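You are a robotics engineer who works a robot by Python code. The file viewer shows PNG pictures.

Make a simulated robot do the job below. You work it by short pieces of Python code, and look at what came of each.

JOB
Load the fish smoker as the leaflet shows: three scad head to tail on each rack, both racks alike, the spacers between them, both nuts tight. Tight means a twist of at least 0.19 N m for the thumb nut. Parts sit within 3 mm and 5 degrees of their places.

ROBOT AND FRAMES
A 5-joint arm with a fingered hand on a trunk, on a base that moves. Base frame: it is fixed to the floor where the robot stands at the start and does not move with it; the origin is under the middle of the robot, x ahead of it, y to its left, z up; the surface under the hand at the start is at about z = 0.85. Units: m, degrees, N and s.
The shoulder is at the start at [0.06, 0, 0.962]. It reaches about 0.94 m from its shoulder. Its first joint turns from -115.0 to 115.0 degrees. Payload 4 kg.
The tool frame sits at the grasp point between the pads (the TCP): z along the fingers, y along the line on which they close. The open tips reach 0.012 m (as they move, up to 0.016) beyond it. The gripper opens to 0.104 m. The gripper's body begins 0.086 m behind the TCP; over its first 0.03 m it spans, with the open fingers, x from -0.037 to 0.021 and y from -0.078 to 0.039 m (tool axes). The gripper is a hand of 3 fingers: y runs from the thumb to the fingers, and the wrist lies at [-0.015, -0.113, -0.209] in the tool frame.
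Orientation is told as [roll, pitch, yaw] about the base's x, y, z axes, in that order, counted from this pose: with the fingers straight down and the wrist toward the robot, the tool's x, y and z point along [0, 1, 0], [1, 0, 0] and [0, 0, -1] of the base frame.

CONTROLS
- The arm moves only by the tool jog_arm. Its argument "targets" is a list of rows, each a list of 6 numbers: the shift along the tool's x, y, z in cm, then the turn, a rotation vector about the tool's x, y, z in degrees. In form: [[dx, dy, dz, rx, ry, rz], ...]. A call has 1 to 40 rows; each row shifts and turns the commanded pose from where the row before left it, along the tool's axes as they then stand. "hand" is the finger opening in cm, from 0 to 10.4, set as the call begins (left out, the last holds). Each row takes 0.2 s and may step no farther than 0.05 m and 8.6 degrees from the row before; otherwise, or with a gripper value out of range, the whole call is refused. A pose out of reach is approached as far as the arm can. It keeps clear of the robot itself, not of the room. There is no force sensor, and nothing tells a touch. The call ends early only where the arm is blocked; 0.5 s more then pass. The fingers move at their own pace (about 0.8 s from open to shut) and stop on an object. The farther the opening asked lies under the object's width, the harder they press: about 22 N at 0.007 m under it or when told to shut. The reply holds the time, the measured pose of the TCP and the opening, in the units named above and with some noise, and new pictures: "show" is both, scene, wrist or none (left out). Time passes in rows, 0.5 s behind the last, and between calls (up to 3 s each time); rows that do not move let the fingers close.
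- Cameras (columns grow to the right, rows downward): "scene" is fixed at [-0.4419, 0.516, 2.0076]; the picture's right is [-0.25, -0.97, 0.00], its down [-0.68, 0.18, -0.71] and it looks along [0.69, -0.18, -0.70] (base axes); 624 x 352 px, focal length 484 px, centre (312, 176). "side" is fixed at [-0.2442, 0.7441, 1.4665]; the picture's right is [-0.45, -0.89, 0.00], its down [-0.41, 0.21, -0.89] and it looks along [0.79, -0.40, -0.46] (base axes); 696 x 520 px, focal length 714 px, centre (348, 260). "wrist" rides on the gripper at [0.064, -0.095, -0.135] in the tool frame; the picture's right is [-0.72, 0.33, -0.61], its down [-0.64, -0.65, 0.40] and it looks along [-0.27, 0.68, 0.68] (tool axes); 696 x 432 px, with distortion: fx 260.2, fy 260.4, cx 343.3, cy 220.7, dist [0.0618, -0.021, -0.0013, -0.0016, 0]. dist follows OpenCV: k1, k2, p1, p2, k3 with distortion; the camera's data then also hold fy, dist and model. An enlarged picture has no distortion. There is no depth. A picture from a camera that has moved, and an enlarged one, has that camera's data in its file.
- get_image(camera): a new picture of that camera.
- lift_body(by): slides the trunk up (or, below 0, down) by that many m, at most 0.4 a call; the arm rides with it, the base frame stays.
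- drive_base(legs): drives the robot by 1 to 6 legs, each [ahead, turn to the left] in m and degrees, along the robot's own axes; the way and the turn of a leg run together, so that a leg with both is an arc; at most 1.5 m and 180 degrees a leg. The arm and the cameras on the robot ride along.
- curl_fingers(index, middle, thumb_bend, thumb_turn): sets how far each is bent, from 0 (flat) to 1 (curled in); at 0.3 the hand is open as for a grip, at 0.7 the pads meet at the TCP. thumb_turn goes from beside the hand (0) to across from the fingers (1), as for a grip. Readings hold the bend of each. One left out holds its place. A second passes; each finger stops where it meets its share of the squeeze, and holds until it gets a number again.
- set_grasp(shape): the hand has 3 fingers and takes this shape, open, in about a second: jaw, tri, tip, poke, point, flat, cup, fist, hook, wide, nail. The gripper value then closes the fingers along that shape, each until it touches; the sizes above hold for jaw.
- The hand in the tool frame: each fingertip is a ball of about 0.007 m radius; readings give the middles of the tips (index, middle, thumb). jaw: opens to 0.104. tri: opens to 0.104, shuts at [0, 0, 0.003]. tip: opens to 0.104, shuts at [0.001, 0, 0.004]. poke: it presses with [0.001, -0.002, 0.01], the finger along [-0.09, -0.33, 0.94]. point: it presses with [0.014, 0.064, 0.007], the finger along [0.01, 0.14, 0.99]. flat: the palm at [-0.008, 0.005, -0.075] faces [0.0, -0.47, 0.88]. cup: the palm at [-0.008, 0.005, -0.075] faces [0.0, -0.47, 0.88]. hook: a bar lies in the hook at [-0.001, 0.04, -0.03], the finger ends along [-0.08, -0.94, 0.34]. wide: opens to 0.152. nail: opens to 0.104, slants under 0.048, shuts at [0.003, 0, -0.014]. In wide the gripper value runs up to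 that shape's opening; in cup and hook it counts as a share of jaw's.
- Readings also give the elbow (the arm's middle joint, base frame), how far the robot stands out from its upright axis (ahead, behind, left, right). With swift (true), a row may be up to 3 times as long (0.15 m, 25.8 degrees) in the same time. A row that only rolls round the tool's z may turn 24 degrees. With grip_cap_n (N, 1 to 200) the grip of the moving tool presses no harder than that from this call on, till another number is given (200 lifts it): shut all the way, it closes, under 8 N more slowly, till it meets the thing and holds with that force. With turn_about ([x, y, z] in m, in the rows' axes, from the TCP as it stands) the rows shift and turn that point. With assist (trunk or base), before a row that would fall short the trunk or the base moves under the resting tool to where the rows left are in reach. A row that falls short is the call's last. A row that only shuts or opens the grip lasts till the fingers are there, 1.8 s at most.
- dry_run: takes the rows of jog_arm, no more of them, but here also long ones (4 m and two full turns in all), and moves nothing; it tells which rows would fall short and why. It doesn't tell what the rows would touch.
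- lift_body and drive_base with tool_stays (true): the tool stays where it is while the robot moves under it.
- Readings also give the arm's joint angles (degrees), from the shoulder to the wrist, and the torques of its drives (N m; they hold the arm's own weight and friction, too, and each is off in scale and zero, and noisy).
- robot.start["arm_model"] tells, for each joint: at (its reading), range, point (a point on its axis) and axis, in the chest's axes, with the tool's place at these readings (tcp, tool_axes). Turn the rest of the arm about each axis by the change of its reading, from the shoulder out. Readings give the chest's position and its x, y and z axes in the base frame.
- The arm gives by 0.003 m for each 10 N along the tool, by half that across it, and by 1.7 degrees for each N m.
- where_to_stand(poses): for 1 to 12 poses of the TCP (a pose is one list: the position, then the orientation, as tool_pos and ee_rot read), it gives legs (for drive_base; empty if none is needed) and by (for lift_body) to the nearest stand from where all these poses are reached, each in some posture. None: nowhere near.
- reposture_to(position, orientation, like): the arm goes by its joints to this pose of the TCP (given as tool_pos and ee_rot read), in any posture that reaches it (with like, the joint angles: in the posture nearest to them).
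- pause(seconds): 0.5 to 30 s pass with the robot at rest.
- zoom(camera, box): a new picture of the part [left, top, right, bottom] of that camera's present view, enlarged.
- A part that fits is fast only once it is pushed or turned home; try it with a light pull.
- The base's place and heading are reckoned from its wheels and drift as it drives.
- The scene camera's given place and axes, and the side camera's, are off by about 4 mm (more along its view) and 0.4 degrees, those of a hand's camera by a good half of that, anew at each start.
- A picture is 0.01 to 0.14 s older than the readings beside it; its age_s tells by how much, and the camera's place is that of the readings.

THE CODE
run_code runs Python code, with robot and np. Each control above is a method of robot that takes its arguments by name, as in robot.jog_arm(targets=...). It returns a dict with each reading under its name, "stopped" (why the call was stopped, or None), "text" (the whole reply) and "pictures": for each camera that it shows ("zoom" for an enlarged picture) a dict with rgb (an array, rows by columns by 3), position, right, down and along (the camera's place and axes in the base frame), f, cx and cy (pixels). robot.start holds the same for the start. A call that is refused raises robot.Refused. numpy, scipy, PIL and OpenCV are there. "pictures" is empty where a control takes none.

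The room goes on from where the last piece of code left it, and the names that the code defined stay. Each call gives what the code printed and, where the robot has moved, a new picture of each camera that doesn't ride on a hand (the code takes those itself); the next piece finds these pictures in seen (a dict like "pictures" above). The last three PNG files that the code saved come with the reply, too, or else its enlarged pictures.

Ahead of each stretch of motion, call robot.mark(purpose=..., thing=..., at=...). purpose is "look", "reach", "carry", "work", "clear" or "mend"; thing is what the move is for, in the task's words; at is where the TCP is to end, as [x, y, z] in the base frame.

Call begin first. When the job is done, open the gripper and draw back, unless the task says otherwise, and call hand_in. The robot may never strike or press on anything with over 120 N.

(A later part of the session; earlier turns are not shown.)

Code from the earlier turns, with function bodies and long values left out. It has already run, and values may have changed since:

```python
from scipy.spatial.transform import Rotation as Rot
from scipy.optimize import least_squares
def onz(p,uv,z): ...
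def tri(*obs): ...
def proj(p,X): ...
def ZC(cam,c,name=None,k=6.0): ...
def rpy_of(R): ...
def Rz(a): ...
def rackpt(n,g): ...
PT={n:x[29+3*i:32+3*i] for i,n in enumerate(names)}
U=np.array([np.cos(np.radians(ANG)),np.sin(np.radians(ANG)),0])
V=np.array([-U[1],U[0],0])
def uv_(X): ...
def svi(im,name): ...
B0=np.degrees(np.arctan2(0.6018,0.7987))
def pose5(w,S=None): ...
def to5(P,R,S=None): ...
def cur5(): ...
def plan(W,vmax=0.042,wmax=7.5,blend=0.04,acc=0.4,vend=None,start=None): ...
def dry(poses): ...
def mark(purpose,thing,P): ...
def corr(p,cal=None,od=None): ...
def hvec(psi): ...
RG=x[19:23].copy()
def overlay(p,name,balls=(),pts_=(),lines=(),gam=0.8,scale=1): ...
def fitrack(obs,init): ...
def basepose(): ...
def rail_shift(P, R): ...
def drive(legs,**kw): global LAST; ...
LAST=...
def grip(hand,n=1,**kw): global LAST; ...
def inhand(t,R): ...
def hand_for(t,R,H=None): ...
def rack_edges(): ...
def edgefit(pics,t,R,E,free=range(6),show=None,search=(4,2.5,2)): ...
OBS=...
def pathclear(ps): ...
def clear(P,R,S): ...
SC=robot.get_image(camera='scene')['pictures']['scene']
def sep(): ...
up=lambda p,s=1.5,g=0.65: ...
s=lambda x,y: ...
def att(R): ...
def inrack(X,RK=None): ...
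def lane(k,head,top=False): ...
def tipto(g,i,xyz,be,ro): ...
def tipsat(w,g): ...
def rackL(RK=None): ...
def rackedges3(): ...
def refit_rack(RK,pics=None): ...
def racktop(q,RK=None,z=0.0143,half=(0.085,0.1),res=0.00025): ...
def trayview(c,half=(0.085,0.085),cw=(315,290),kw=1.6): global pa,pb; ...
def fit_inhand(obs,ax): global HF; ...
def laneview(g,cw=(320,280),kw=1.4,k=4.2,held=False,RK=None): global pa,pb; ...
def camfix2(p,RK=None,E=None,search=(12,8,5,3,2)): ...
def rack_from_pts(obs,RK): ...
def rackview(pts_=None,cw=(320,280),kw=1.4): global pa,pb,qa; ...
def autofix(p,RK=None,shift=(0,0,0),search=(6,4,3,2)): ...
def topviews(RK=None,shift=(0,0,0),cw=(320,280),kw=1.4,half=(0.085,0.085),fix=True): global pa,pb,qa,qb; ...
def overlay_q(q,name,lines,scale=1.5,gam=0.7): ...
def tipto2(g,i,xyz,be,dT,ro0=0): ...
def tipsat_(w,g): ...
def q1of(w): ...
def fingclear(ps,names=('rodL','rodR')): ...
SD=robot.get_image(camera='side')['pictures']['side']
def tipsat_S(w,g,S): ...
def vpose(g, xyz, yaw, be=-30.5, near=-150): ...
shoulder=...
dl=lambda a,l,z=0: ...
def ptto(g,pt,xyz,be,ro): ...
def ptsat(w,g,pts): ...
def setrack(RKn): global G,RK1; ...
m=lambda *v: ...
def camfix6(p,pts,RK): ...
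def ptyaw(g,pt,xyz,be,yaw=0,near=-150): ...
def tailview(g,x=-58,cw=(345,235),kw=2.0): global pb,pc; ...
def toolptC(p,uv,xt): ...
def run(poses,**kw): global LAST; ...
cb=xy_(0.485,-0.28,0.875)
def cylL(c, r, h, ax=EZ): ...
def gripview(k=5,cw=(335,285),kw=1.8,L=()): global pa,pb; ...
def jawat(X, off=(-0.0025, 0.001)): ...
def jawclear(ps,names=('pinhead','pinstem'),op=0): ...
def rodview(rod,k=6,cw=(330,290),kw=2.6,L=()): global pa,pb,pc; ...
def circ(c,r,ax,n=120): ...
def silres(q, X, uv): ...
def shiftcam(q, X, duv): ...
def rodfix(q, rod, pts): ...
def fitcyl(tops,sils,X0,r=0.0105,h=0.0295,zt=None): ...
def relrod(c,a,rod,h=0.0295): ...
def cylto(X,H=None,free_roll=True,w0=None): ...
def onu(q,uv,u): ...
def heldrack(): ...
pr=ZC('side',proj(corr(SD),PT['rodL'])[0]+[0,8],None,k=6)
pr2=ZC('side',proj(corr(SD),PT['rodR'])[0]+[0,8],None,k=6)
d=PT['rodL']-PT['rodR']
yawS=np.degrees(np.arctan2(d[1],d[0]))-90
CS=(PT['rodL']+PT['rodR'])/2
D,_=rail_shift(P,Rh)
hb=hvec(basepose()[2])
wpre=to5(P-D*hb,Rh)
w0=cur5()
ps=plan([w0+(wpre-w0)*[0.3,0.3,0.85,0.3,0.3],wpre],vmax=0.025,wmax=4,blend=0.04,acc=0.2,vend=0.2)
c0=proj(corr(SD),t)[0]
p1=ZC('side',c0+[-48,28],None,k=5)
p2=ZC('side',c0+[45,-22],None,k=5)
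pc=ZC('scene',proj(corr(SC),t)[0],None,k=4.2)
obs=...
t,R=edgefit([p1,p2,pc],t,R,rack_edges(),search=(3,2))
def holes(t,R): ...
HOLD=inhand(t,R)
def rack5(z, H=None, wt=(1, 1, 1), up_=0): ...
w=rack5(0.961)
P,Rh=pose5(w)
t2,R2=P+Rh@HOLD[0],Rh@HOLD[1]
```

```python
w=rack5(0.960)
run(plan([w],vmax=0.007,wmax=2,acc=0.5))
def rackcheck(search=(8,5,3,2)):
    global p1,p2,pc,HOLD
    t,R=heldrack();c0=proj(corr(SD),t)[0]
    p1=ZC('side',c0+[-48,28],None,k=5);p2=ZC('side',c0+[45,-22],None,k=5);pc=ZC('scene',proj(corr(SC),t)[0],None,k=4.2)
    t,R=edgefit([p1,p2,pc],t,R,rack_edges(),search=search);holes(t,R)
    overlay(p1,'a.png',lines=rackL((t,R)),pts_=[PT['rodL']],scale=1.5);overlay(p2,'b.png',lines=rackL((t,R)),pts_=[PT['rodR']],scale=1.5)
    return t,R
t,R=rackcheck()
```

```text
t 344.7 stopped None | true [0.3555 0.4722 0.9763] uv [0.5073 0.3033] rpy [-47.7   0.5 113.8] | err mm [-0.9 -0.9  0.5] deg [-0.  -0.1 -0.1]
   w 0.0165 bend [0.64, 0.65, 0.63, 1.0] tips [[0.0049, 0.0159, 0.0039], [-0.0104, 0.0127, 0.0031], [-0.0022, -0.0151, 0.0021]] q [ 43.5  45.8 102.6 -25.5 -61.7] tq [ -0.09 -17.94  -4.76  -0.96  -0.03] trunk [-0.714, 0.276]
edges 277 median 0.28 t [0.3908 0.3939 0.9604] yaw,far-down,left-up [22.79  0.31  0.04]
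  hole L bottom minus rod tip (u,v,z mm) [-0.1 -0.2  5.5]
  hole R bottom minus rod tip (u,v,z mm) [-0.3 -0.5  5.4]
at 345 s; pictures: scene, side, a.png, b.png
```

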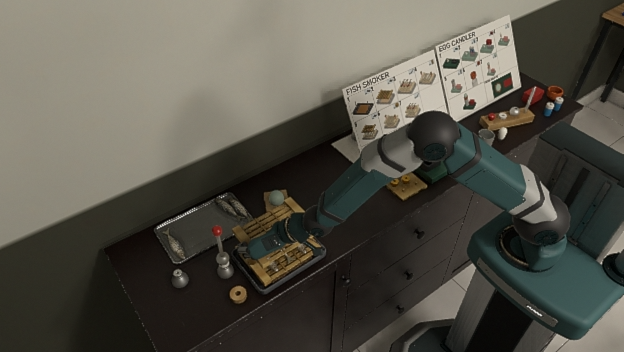

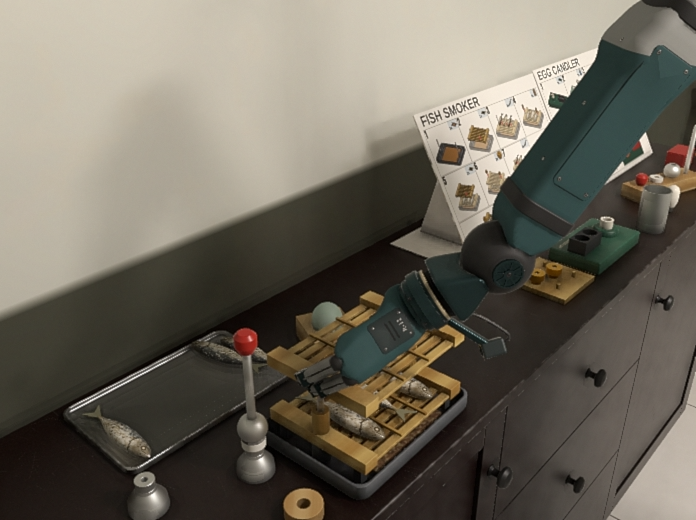

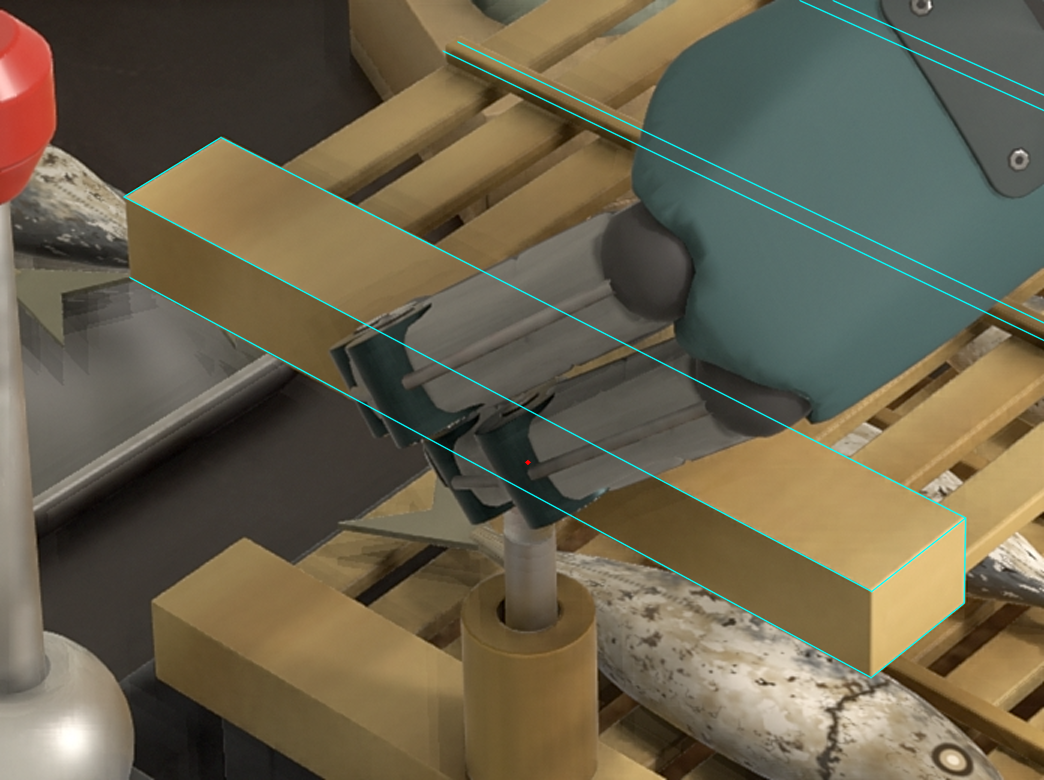

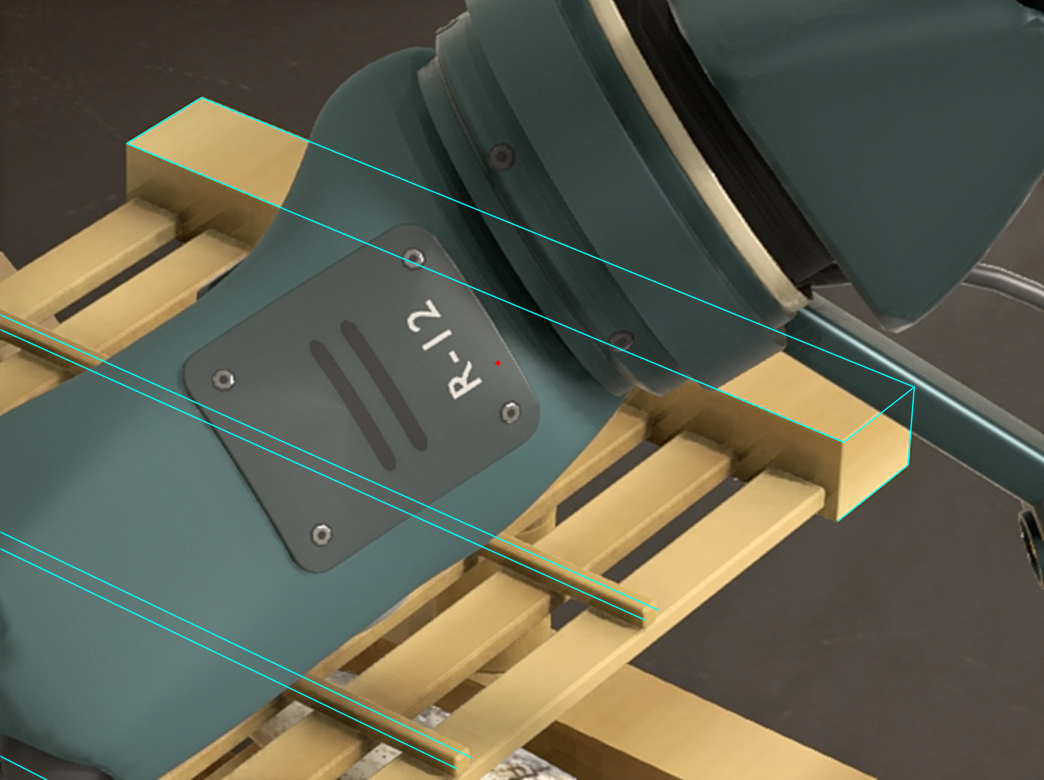

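```python
HOLD=inhand(t,R);w=rack5(0.9455)
run(plan([w],vmax=0.004,acc=0.6));t,R=rackcheck()
```

```text
t 346.0 stopped None | true [0.3548 0.4732 0.9599] uv [0.507  0.3045] rpy [-47.7   0.5 113.9] | err mm [-1.4 -0.2 -1.1] deg [-0.1  0.1 -0.1]
   w 0.0165 bend [0.64, 0.65, 0.63, 1.0] tips [[0.0049, 0.0159, 0.0039], [-0.0104, 0.0127, 0.0031], [-0.0022, -0.0151, 0.0021]] q [ 43.4  47.9 101.9 -26.9 -61.7] tq [  0.13 -18.37  -4.94  -0.9   -0.01] trunk [-0.714, 0.276]
edges 276 median 0.27 t [0.3902 0.3941 0.9451] yaw,far-down,left-up [22.84  0.36  0.  ]
  hole L bottom minus rod tip (u,v,z mm) [-0.6  0.2 -9.8]
  hole R bottom minus rod tip (u,v,z mm) [-0.6 -0.1 -9.8]
at 346 s; pictures: scene, side, a.png, b.png
```

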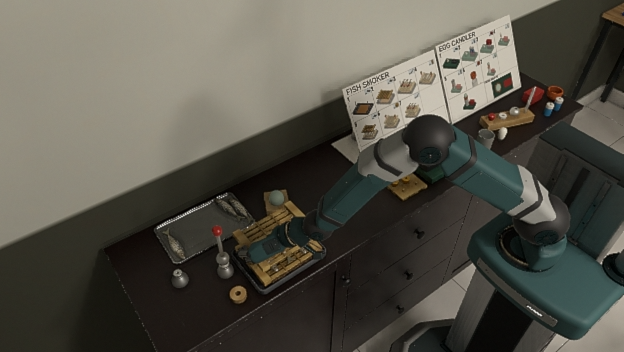

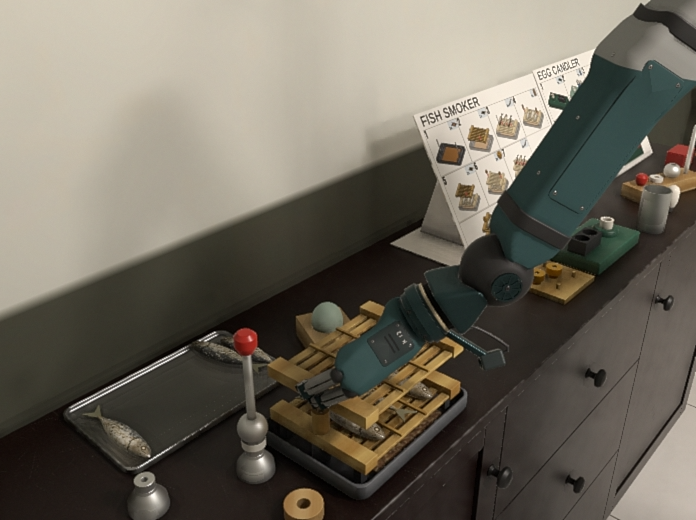

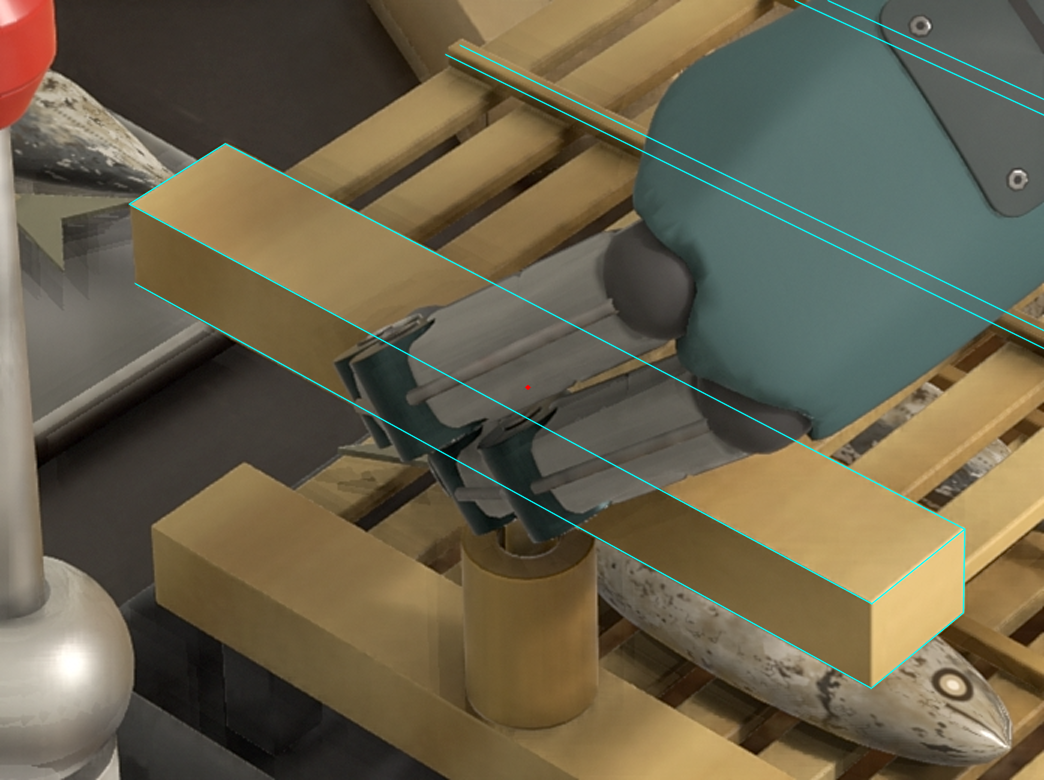

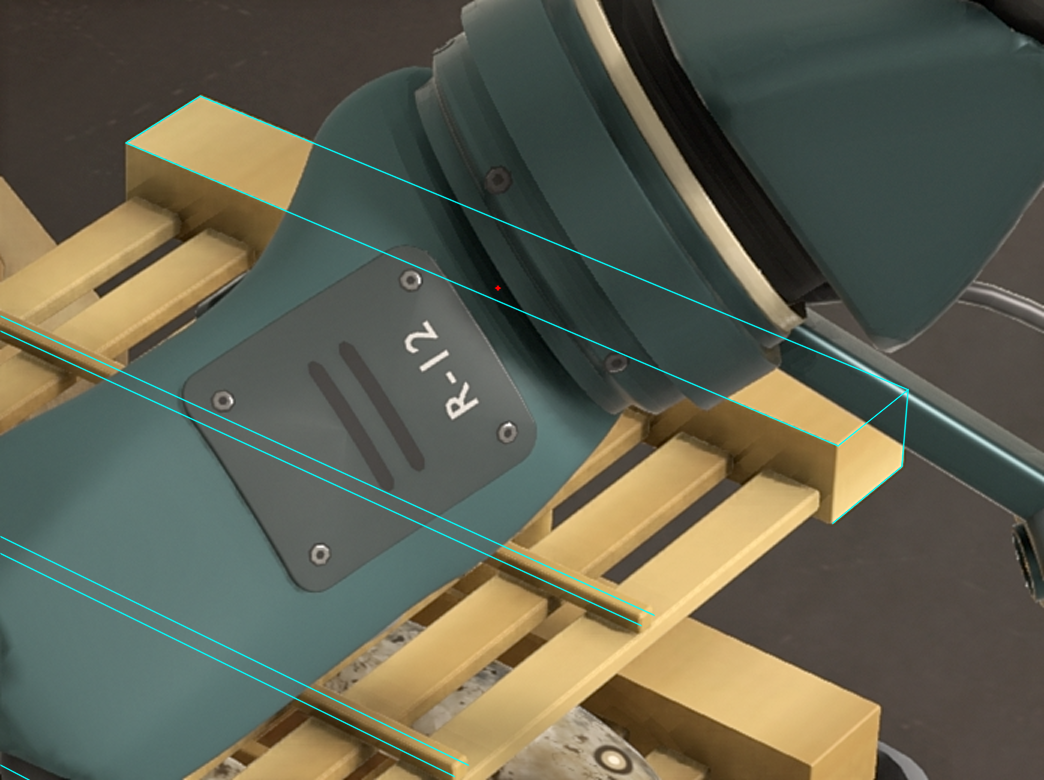

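```python
HOLD=inhand(t,R);w=rack5(0.9252)
run(plan([w],vmax=0.006,acc=0.6,vend=0.15));t,R=rackcheck()
```

```text
t 347.6 stopped None | true [0.3565 0.4739 0.9404] uv [0.5088 0.3045] rpy [-48.    0.5 113.9] | err mm [-0.2  0.4 -0.8] deg [-0.1 -0.  -0.1]
   w 0.0163 bend [0.64, 0.65, 0.63, 1.0] tips [[0.0049, 0.0159, 0.0039], [-0.0111, 0.0141, 0.0042], [-0.0022, -0.0151, 0.0021]] q [ 43.5  50.7 100.9 -28.9 -61.9] tq [  0.4  -17.91  -4.97  -0.82   0.12] trunk [-0.714, 0.276]
edges 275 median 0.32 t [0.3918 0.3948 0.9273] yaw,far-down,left-up [23.11  0.3  -0.88]
  hole L bottom minus rod tip (u,v,z mm) [  0.7   0.2 -28.9]
  hole R bottom minus rod tip (u,v,z mm) [  1.5  -0.  -26.2]
at 348 s; pictures: scene, side, a.png, b.png
```

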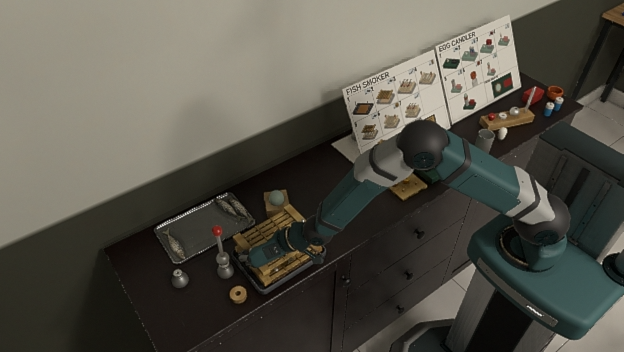

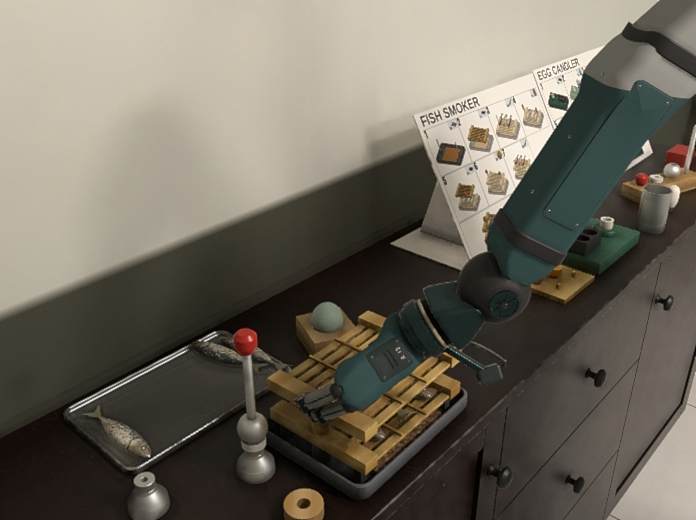

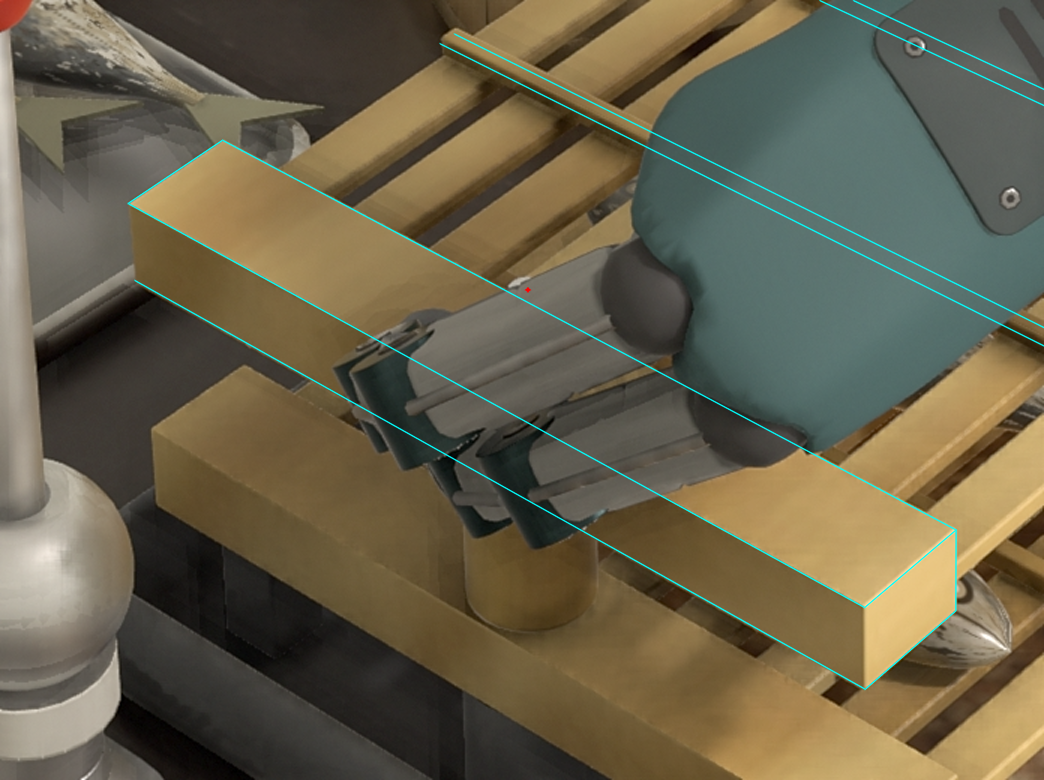

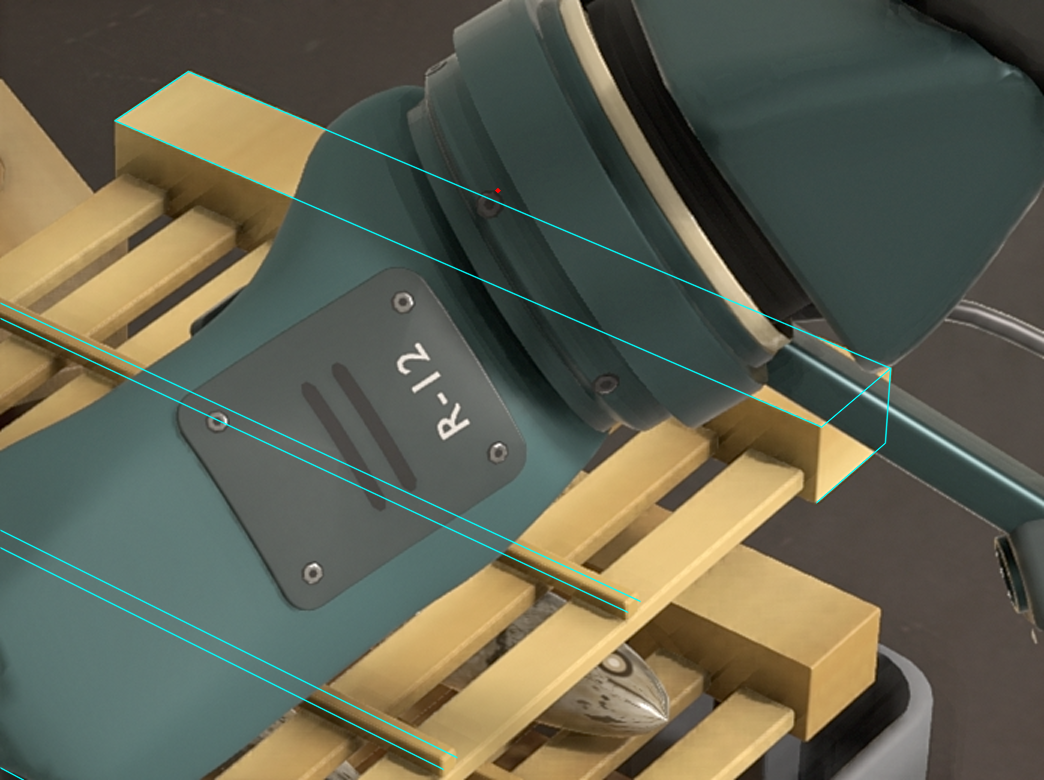

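```python
mark('clear','second rack',cur5())
grip(3.4)
HOLD=inhand(np.r_[t[:2],0.926],Rz(att(R)[0]));t,R=rackcheck()
```

```text
t 348.9 stopped None | true [0.3568 0.4739 0.9406] uv [0.5091 0.3044] rpy [-48.    0.5 113.9] | err mm [ 0.1  0.4 -0.6] deg [-0.1 -0.  -0.1]
   w 0.0356 bend [0.57, 0.57, 0.56, 1.0] tips [[0.0064, 0.0244, 0.0039], [-0.0113, 0.0241, 0.0032], [-0.0007, -0.0247, 0.0028]] q [ 43.5  50.6 100.8 -28.8 -62. ] tq [ -0.26 -17.84  -4.25  -0.49   0.09] trunk [-0.714, 0.276]
edges 282 median 0.28 t [0.3919 0.3948 0.9258] yaw,far-down,left-up [23.02 -0.04  0.  ]
  hole L bottom minus rod tip (u,v,z mm) [  1.    0.2 -29.1]
  hole R bottom minus rod tip (u,v,z mm) [  1.5  -0.1 -29.1]
at 349 s; pictures: scene, side, a.png, b.png
```

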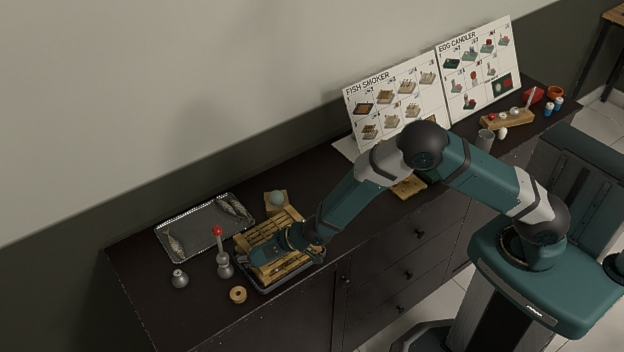

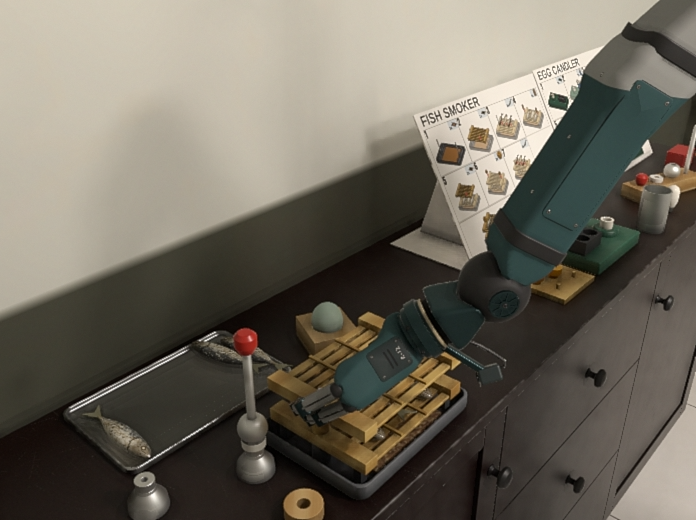

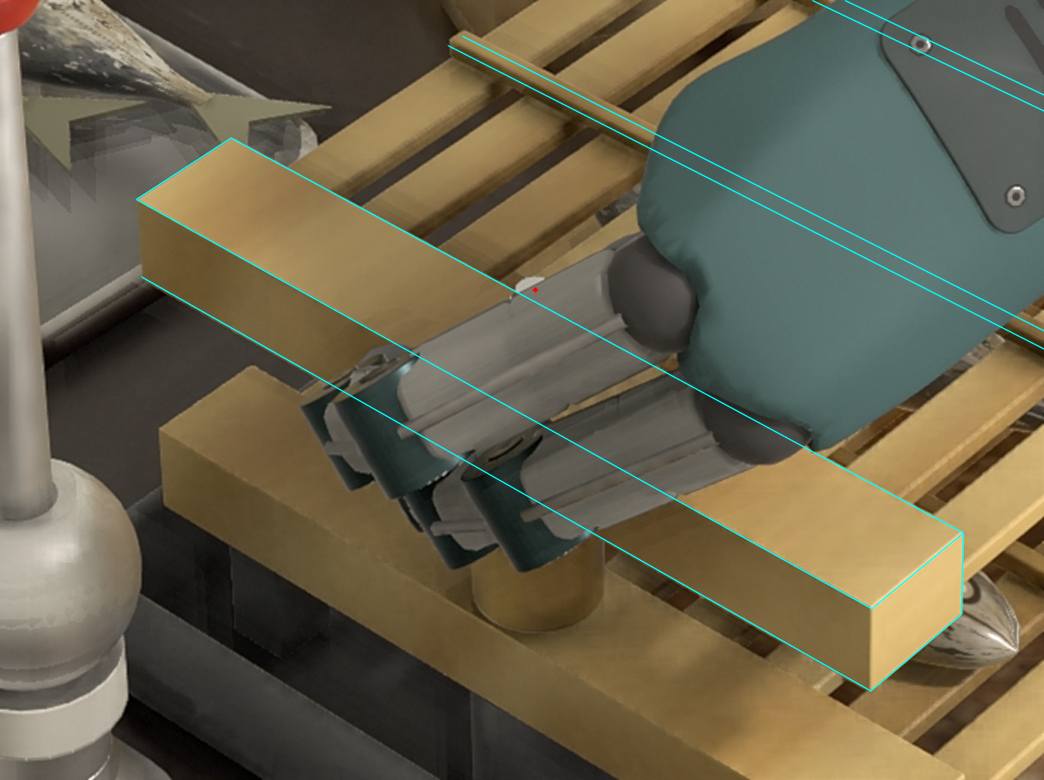

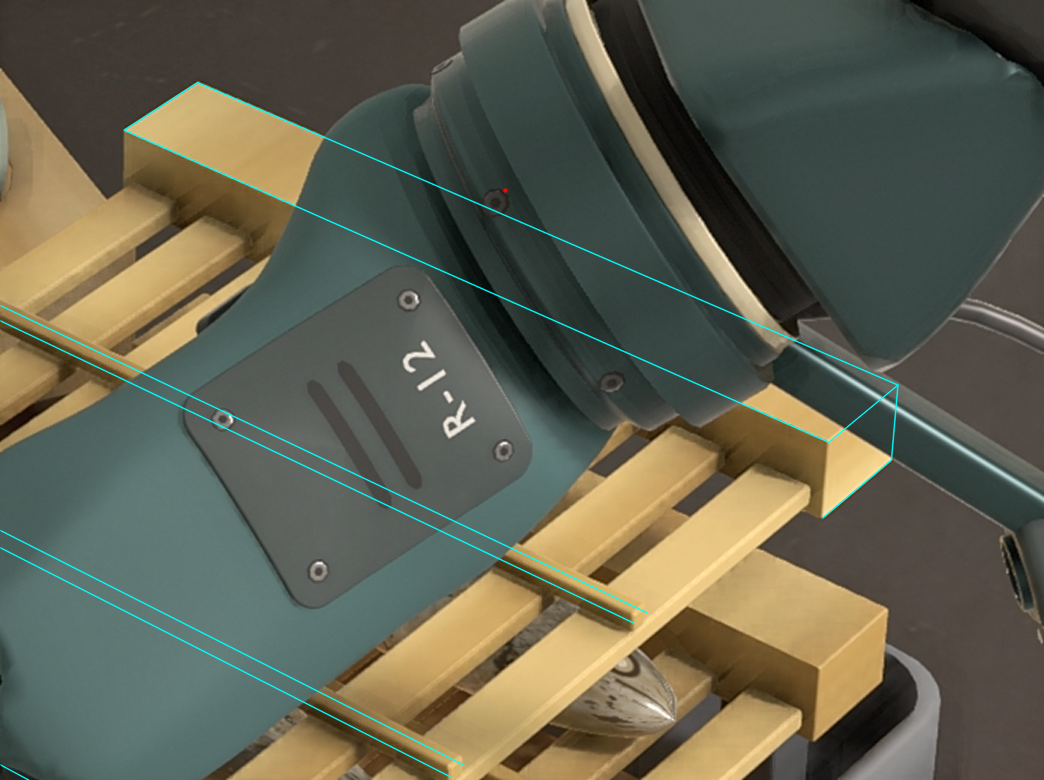

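```python
RK2=(t,Rz(att(R)[0]))
pc=ZC('scene',proj(corr(SC),cb)[0],None,k=9);svi(up(pc),'c.png')
pa=ZC('side',proj(corr(SD),cb)[0],None,k=6.5);svi(up(pa),'a.png')
w0=cur5();P0,R0_=pose5(w0)
wg=jawat(np.r_[PT['nut1'][:2],0.878]);print(q1of(wg))
w1=w0+np.r_[-0.02*R0_[:,2]+[0,0,0.025],0,0]
print(ptsat(w1,dict(c=RK2[0],ax=att(RK2[1])[0]),LAST['fingertips']))
```

```text
101.0
[[-18.7, 110.4, 46.3], [-7.4, 110.5, 59.9], [-13.1, 61.5, 52.6]]
at 349 s; pictures: c.png, a.png
```

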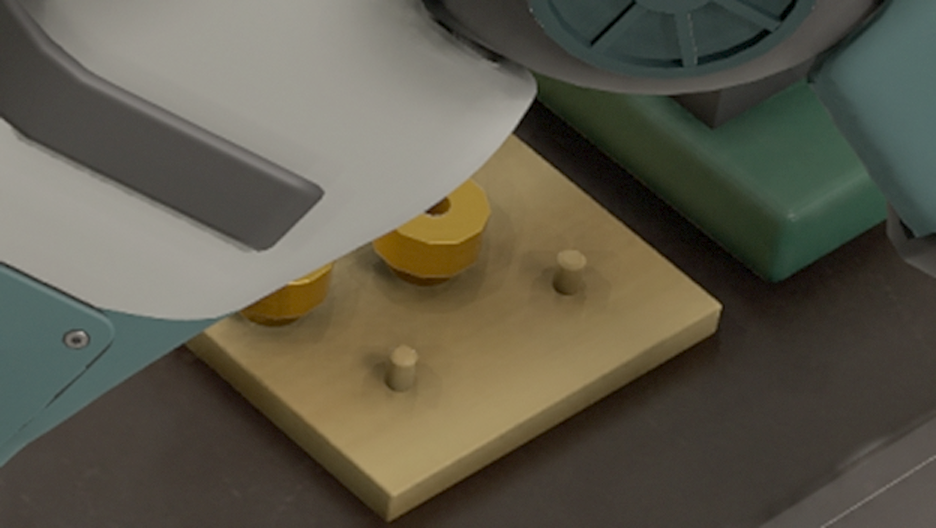

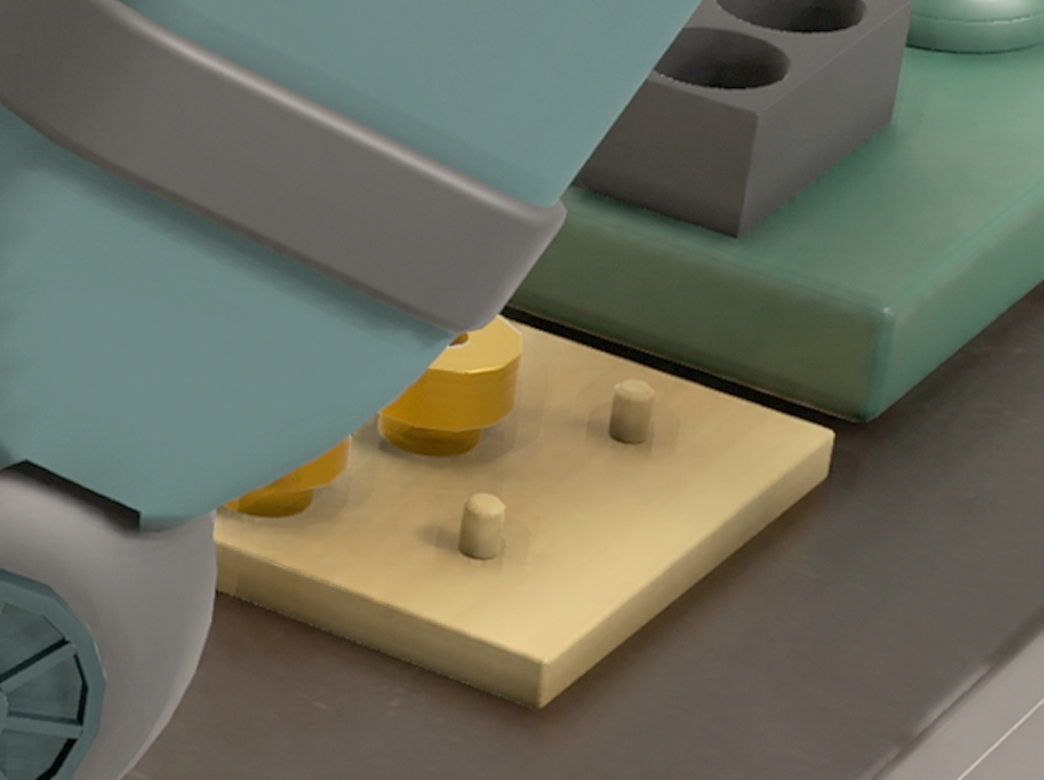

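```python
qa=corr(pa);zb=0.8595;PEG={}
for n,uv in (('A',s(192,446)),('B',s(347,337)),('C',s(630,434)),('D',s(481,549))):
    PEG[n]=onz(qa,uv,zb);print(n,uv_(PEG[n]).round(4))
X,e=tri((qa,s(484,502)),(corr(pc),s(404,354)));print('peg top',uv_(X),e)
for n in ('nut1','nut2'):
    w=jawat(np.r_[PT[n][:2],0.878]);Rh=pose5(w)[1]
    print(n,{k:((v-PT[n])@Rh[:,:2]*1000).round(1).tolist() for k,v in PEG.items()})
```

```text
A [ 0.5322 -0.2517  0.8595]
B [ 0.5307 -0.3077  0.8595]
C [ 0.4748 -0.3069  0.8595]
D [ 0.4761 -0.251   0.8595]
peg top [ 0.4764 -0.2499  0.8693] [np.float64(0.0), np.float64(0.0)]
nut1 {'A': [-4.6, 18.5], 'B': [-60.0, 27.1], 'C': [-69.2, -28.1], 'D': [-14.0, -36.9]}
nut2 {'A': [38.6, 20.3], 'B': [-15.8, 33.6], 'C': [-29.8, -20.6], 'D': [24.5, -34.1]}
at 349 s; pictures: none, as the robot has not moved
```

```python
wg=jawat(np.r_[PT['nut2'][:2],0.879]+0.0*U+0.0012*V);wh=wg+[0,0,0.024,0,0]
w2=np.r_[w1[:2]*0.8+wg[:2]*0.2,0.995,w1[3]*0.85+B0*0.15,w1[4]*0.8]
ps=plan([w1,w2,wg+[0,0,0.06,0,0],wh],vmax=0.045,wmax=7.5,blend=0.025,acc=0.3,vend=0.2);pathclear(ps)
g2=dict(c=RK2[0],ax=att(RK2[1])[0])
for P,R in ps[:8]: print(((P+np.array(LAST['fingertips'])@R.T-g2['c'])@Rz(g2['ax'])*1000).round(0).tolist())
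if dry(ps):
    mark('reach','thumb nut 1',wg);run(ps)
    L=cylL(PT['nut2'],0.0137,0.012)+cylL(PT['nut1'],0.0137,0)[:1];gripview(k=6,kw=2.2,cw=(325,290),L=L)
    pr=ZC('side',proj(corr(SD),RK2[0])[0]+[-3,0],None,k=3.4);overlay(pr,'c.png',lines=rackL(RK2),pts_=[PT['rodL'],PT['rodR']],scale=1.5)
```

```text
clearance (0.046, 'thumb', 'rodL', 'D', 0.494, 'q6', -23) max D 0.494 q6 -23 -12
[[-7.0, 111.0, 16.0], [5.0, 111.0, 30.0], [-2.0, 62.0, 23.0]]
[[-15.0, 109.0, 37.0], [-3.0, 109.0, 50.0], [-9.0, 60.0, 43.0]]
[[-17.0, 79.0, 51.0], [-5.0, 78.0, 64.0], [-15.0, 30.0, 56.0]]
[[-15.0, 35.0, 58.0], [-3.0, 33.0, 70.0], [-18.0, -14.0, 61.0]]
[[-13.0, -9.0, 62.0], [-0.0, -13.0, 74.0], [-21.0, -58.0, 64.0]]
[[-11.0, -51.0, 59.0], [2.0, -57.0, 70.0], [-23.0, -99.0, 60.0]]
[[-8.0, -92.0, 55.0], [4.0, -100.0, 64.0], [-26.0, -138.0, 55.0]]
[[-6.0, -131.0, 51.0], [6.0, -141.0, 59.0], [-29.0, -175.0, 50.0]]
21 rows: every row is in reach
t 353.6 stopped None | true [ 0.5704 -0.0712  0.9027] uv [ 0.5015 -0.281 ] rpy [-0.2  0.2  7.2] | err mm [-0.2 -1.4 -0.3] deg [-0.2  0.2  0.2]
   w 0.0354 bend [0.57, 0.57, 0.57, 1.0] tips [[0.0064, 0.0244, 0.0039], [-0.0113, 0.0241, 0.0032], [-0.0002, -0.0247, 0.0033]] q [105.7  38.3 126.8 -22.   -0.3] tq [  0.5  -14.3   -2.66  -0.59   0.07] trunk [-0.714, 0.276]
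at 354 s; pictures: scene, side, a.png, b.png, c.png
```

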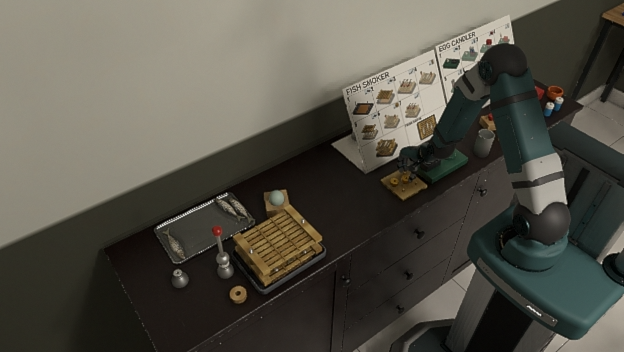

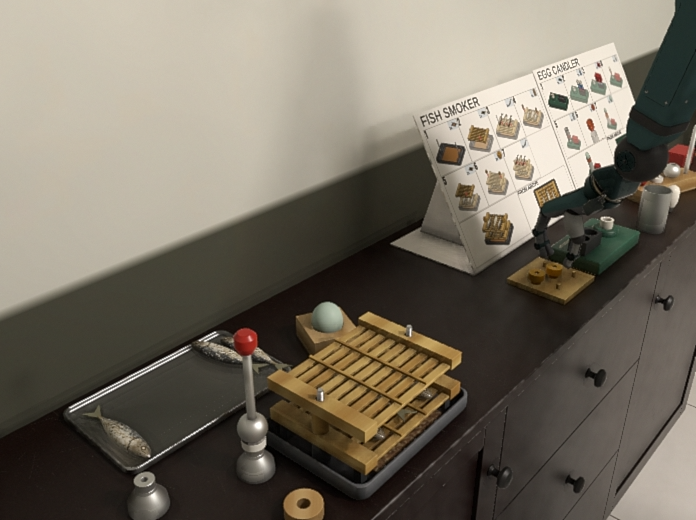

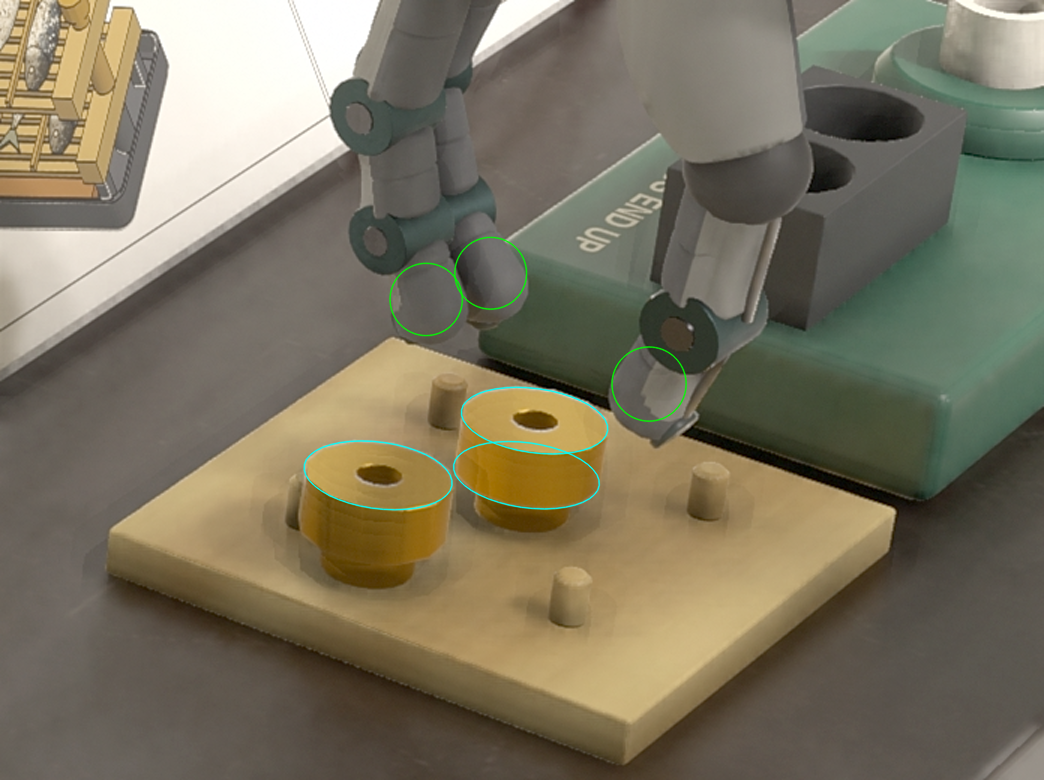

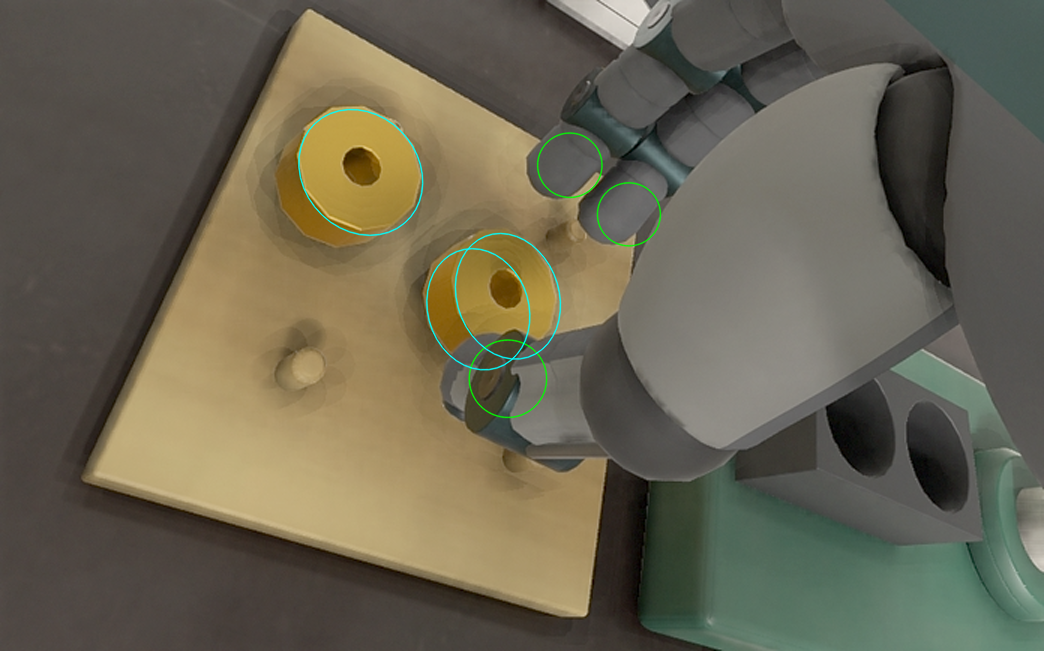

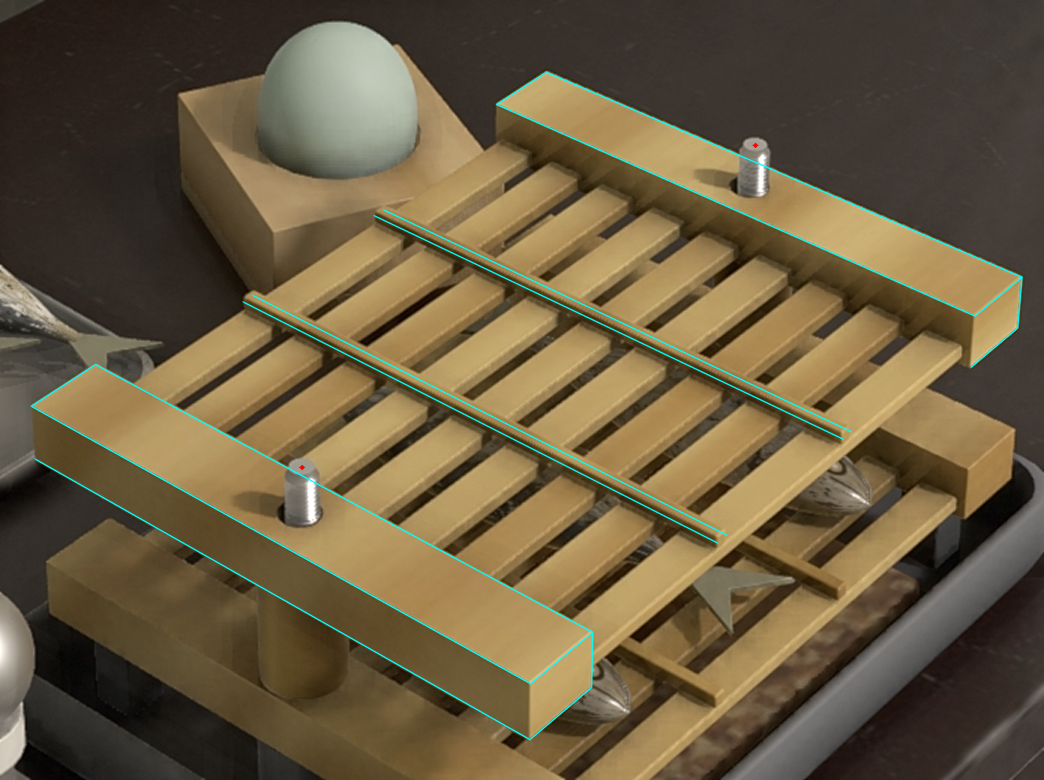

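```python
wg=jawat(np.r_[PT['nut2'][:2],0.8785]+0.0008*U+0.0005*V)
run(plan([wg],vmax=0.01,acc=0.5,vend=0.25));gripview(k=6,kw=2.6,cw=(335,280),L=L[:2])
```

```text
t 354.9 stopped None | true [ 0.5716 -0.0702  0.8776] uv [ 0.503  -0.2806] rpy [-0.2  0.2  7.2] | err mm [ 0.  -0.1 -0.9] deg [-0.2  0.2  0.2]
   w 0.0354 bend [0.57, 0.57, 0.57, 1.0] tips [[0.0064, 0.0244, 0.0039], [-0.0113, 0.0241, 0.0032], [-0.0002, -0.0247, 0.0033]] q [105.7  42.4 125.2 -24.6  -0.4] tq [  0.68 -14.2   -2.43  -0.6    0.09] trunk [-0.714, 0.276]
at 355 s; pictures: scene, side, a.png, b.png
```

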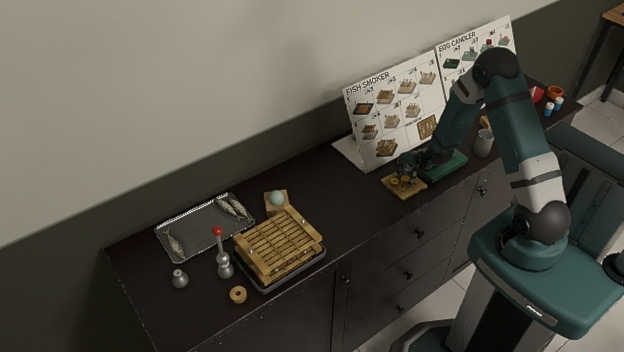

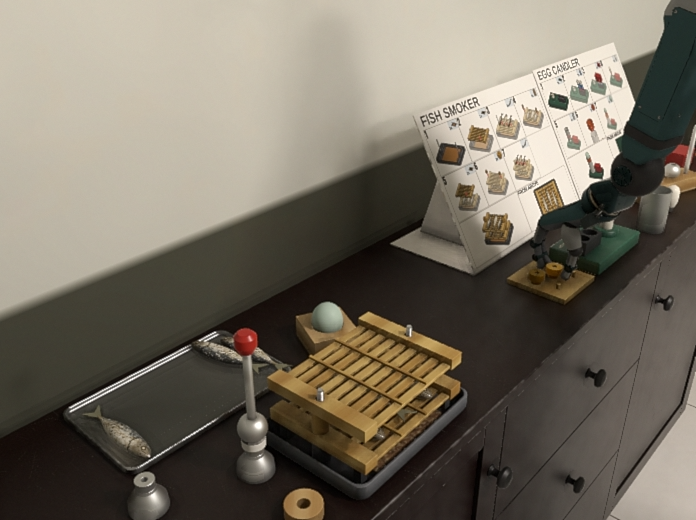

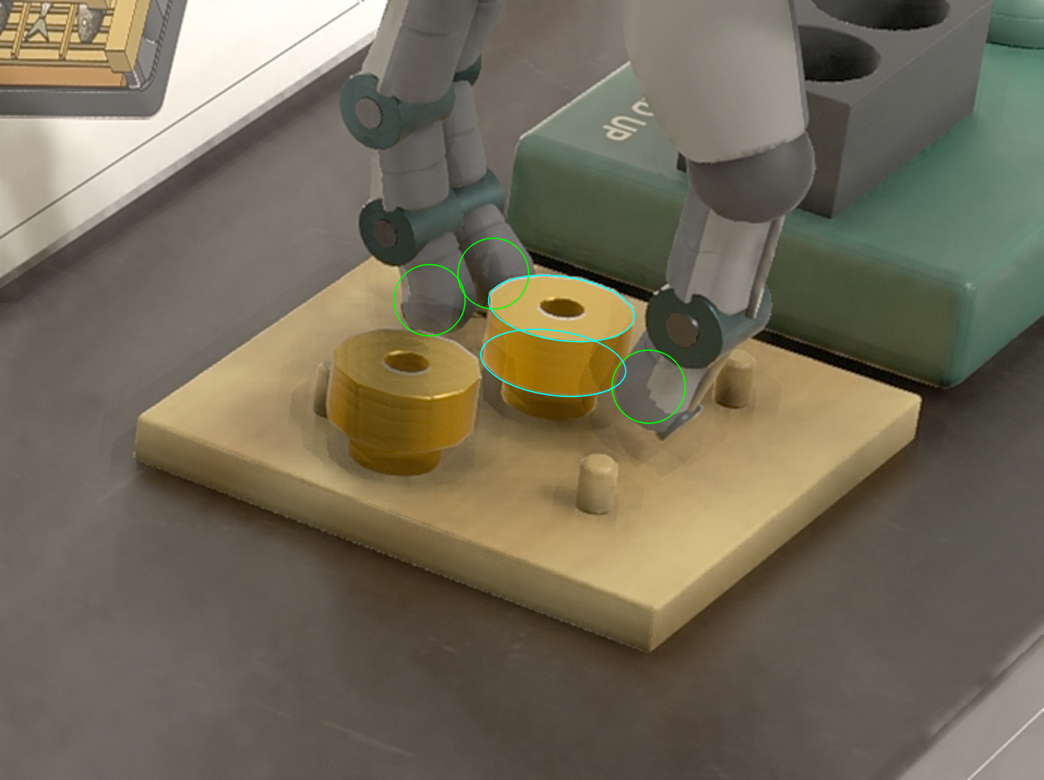

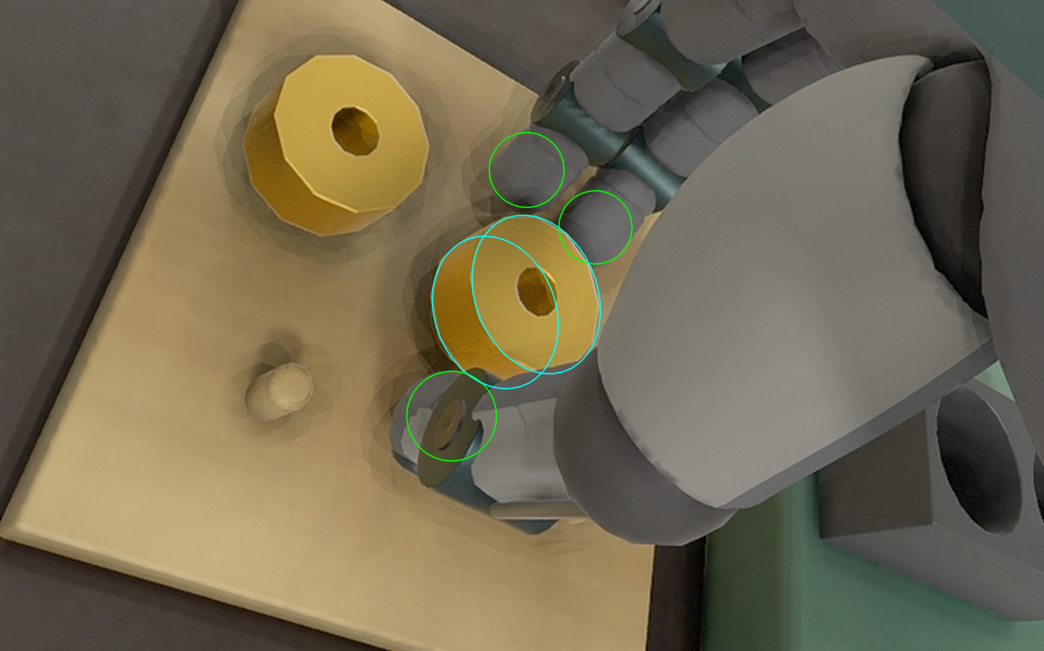

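```python
grip(0,grip_cap_n=12);gripview(k=6,kw=2.6,cw=(335,280),L=L[:2])
```

```text
t 356.0 stopped None | true [ 0.5714 -0.0703  0.8776] uv [ 0.5027 -0.2806] rpy [-0.2  0.2  7.2] | err mm [-0.3 -0.2 -0.9] deg [-0.2  0.2  0.2]
   w 0.0238 bend [0.62, 0.61, 0.61, 1.0] tips [[0.0068, 0.0176, 0.0032], [-0.0123, 0.0189, 0.0043], [0.0009, -0.0175, 0.0022]] q [105.7  42.4 125.3 -24.6  -0.4] tq [ -0.22 -14.59  -2.45  -0.67   0.12] trunk [-0.714, 0.276]
at 356 s; pictures: scene, side, a.png, b.png
```

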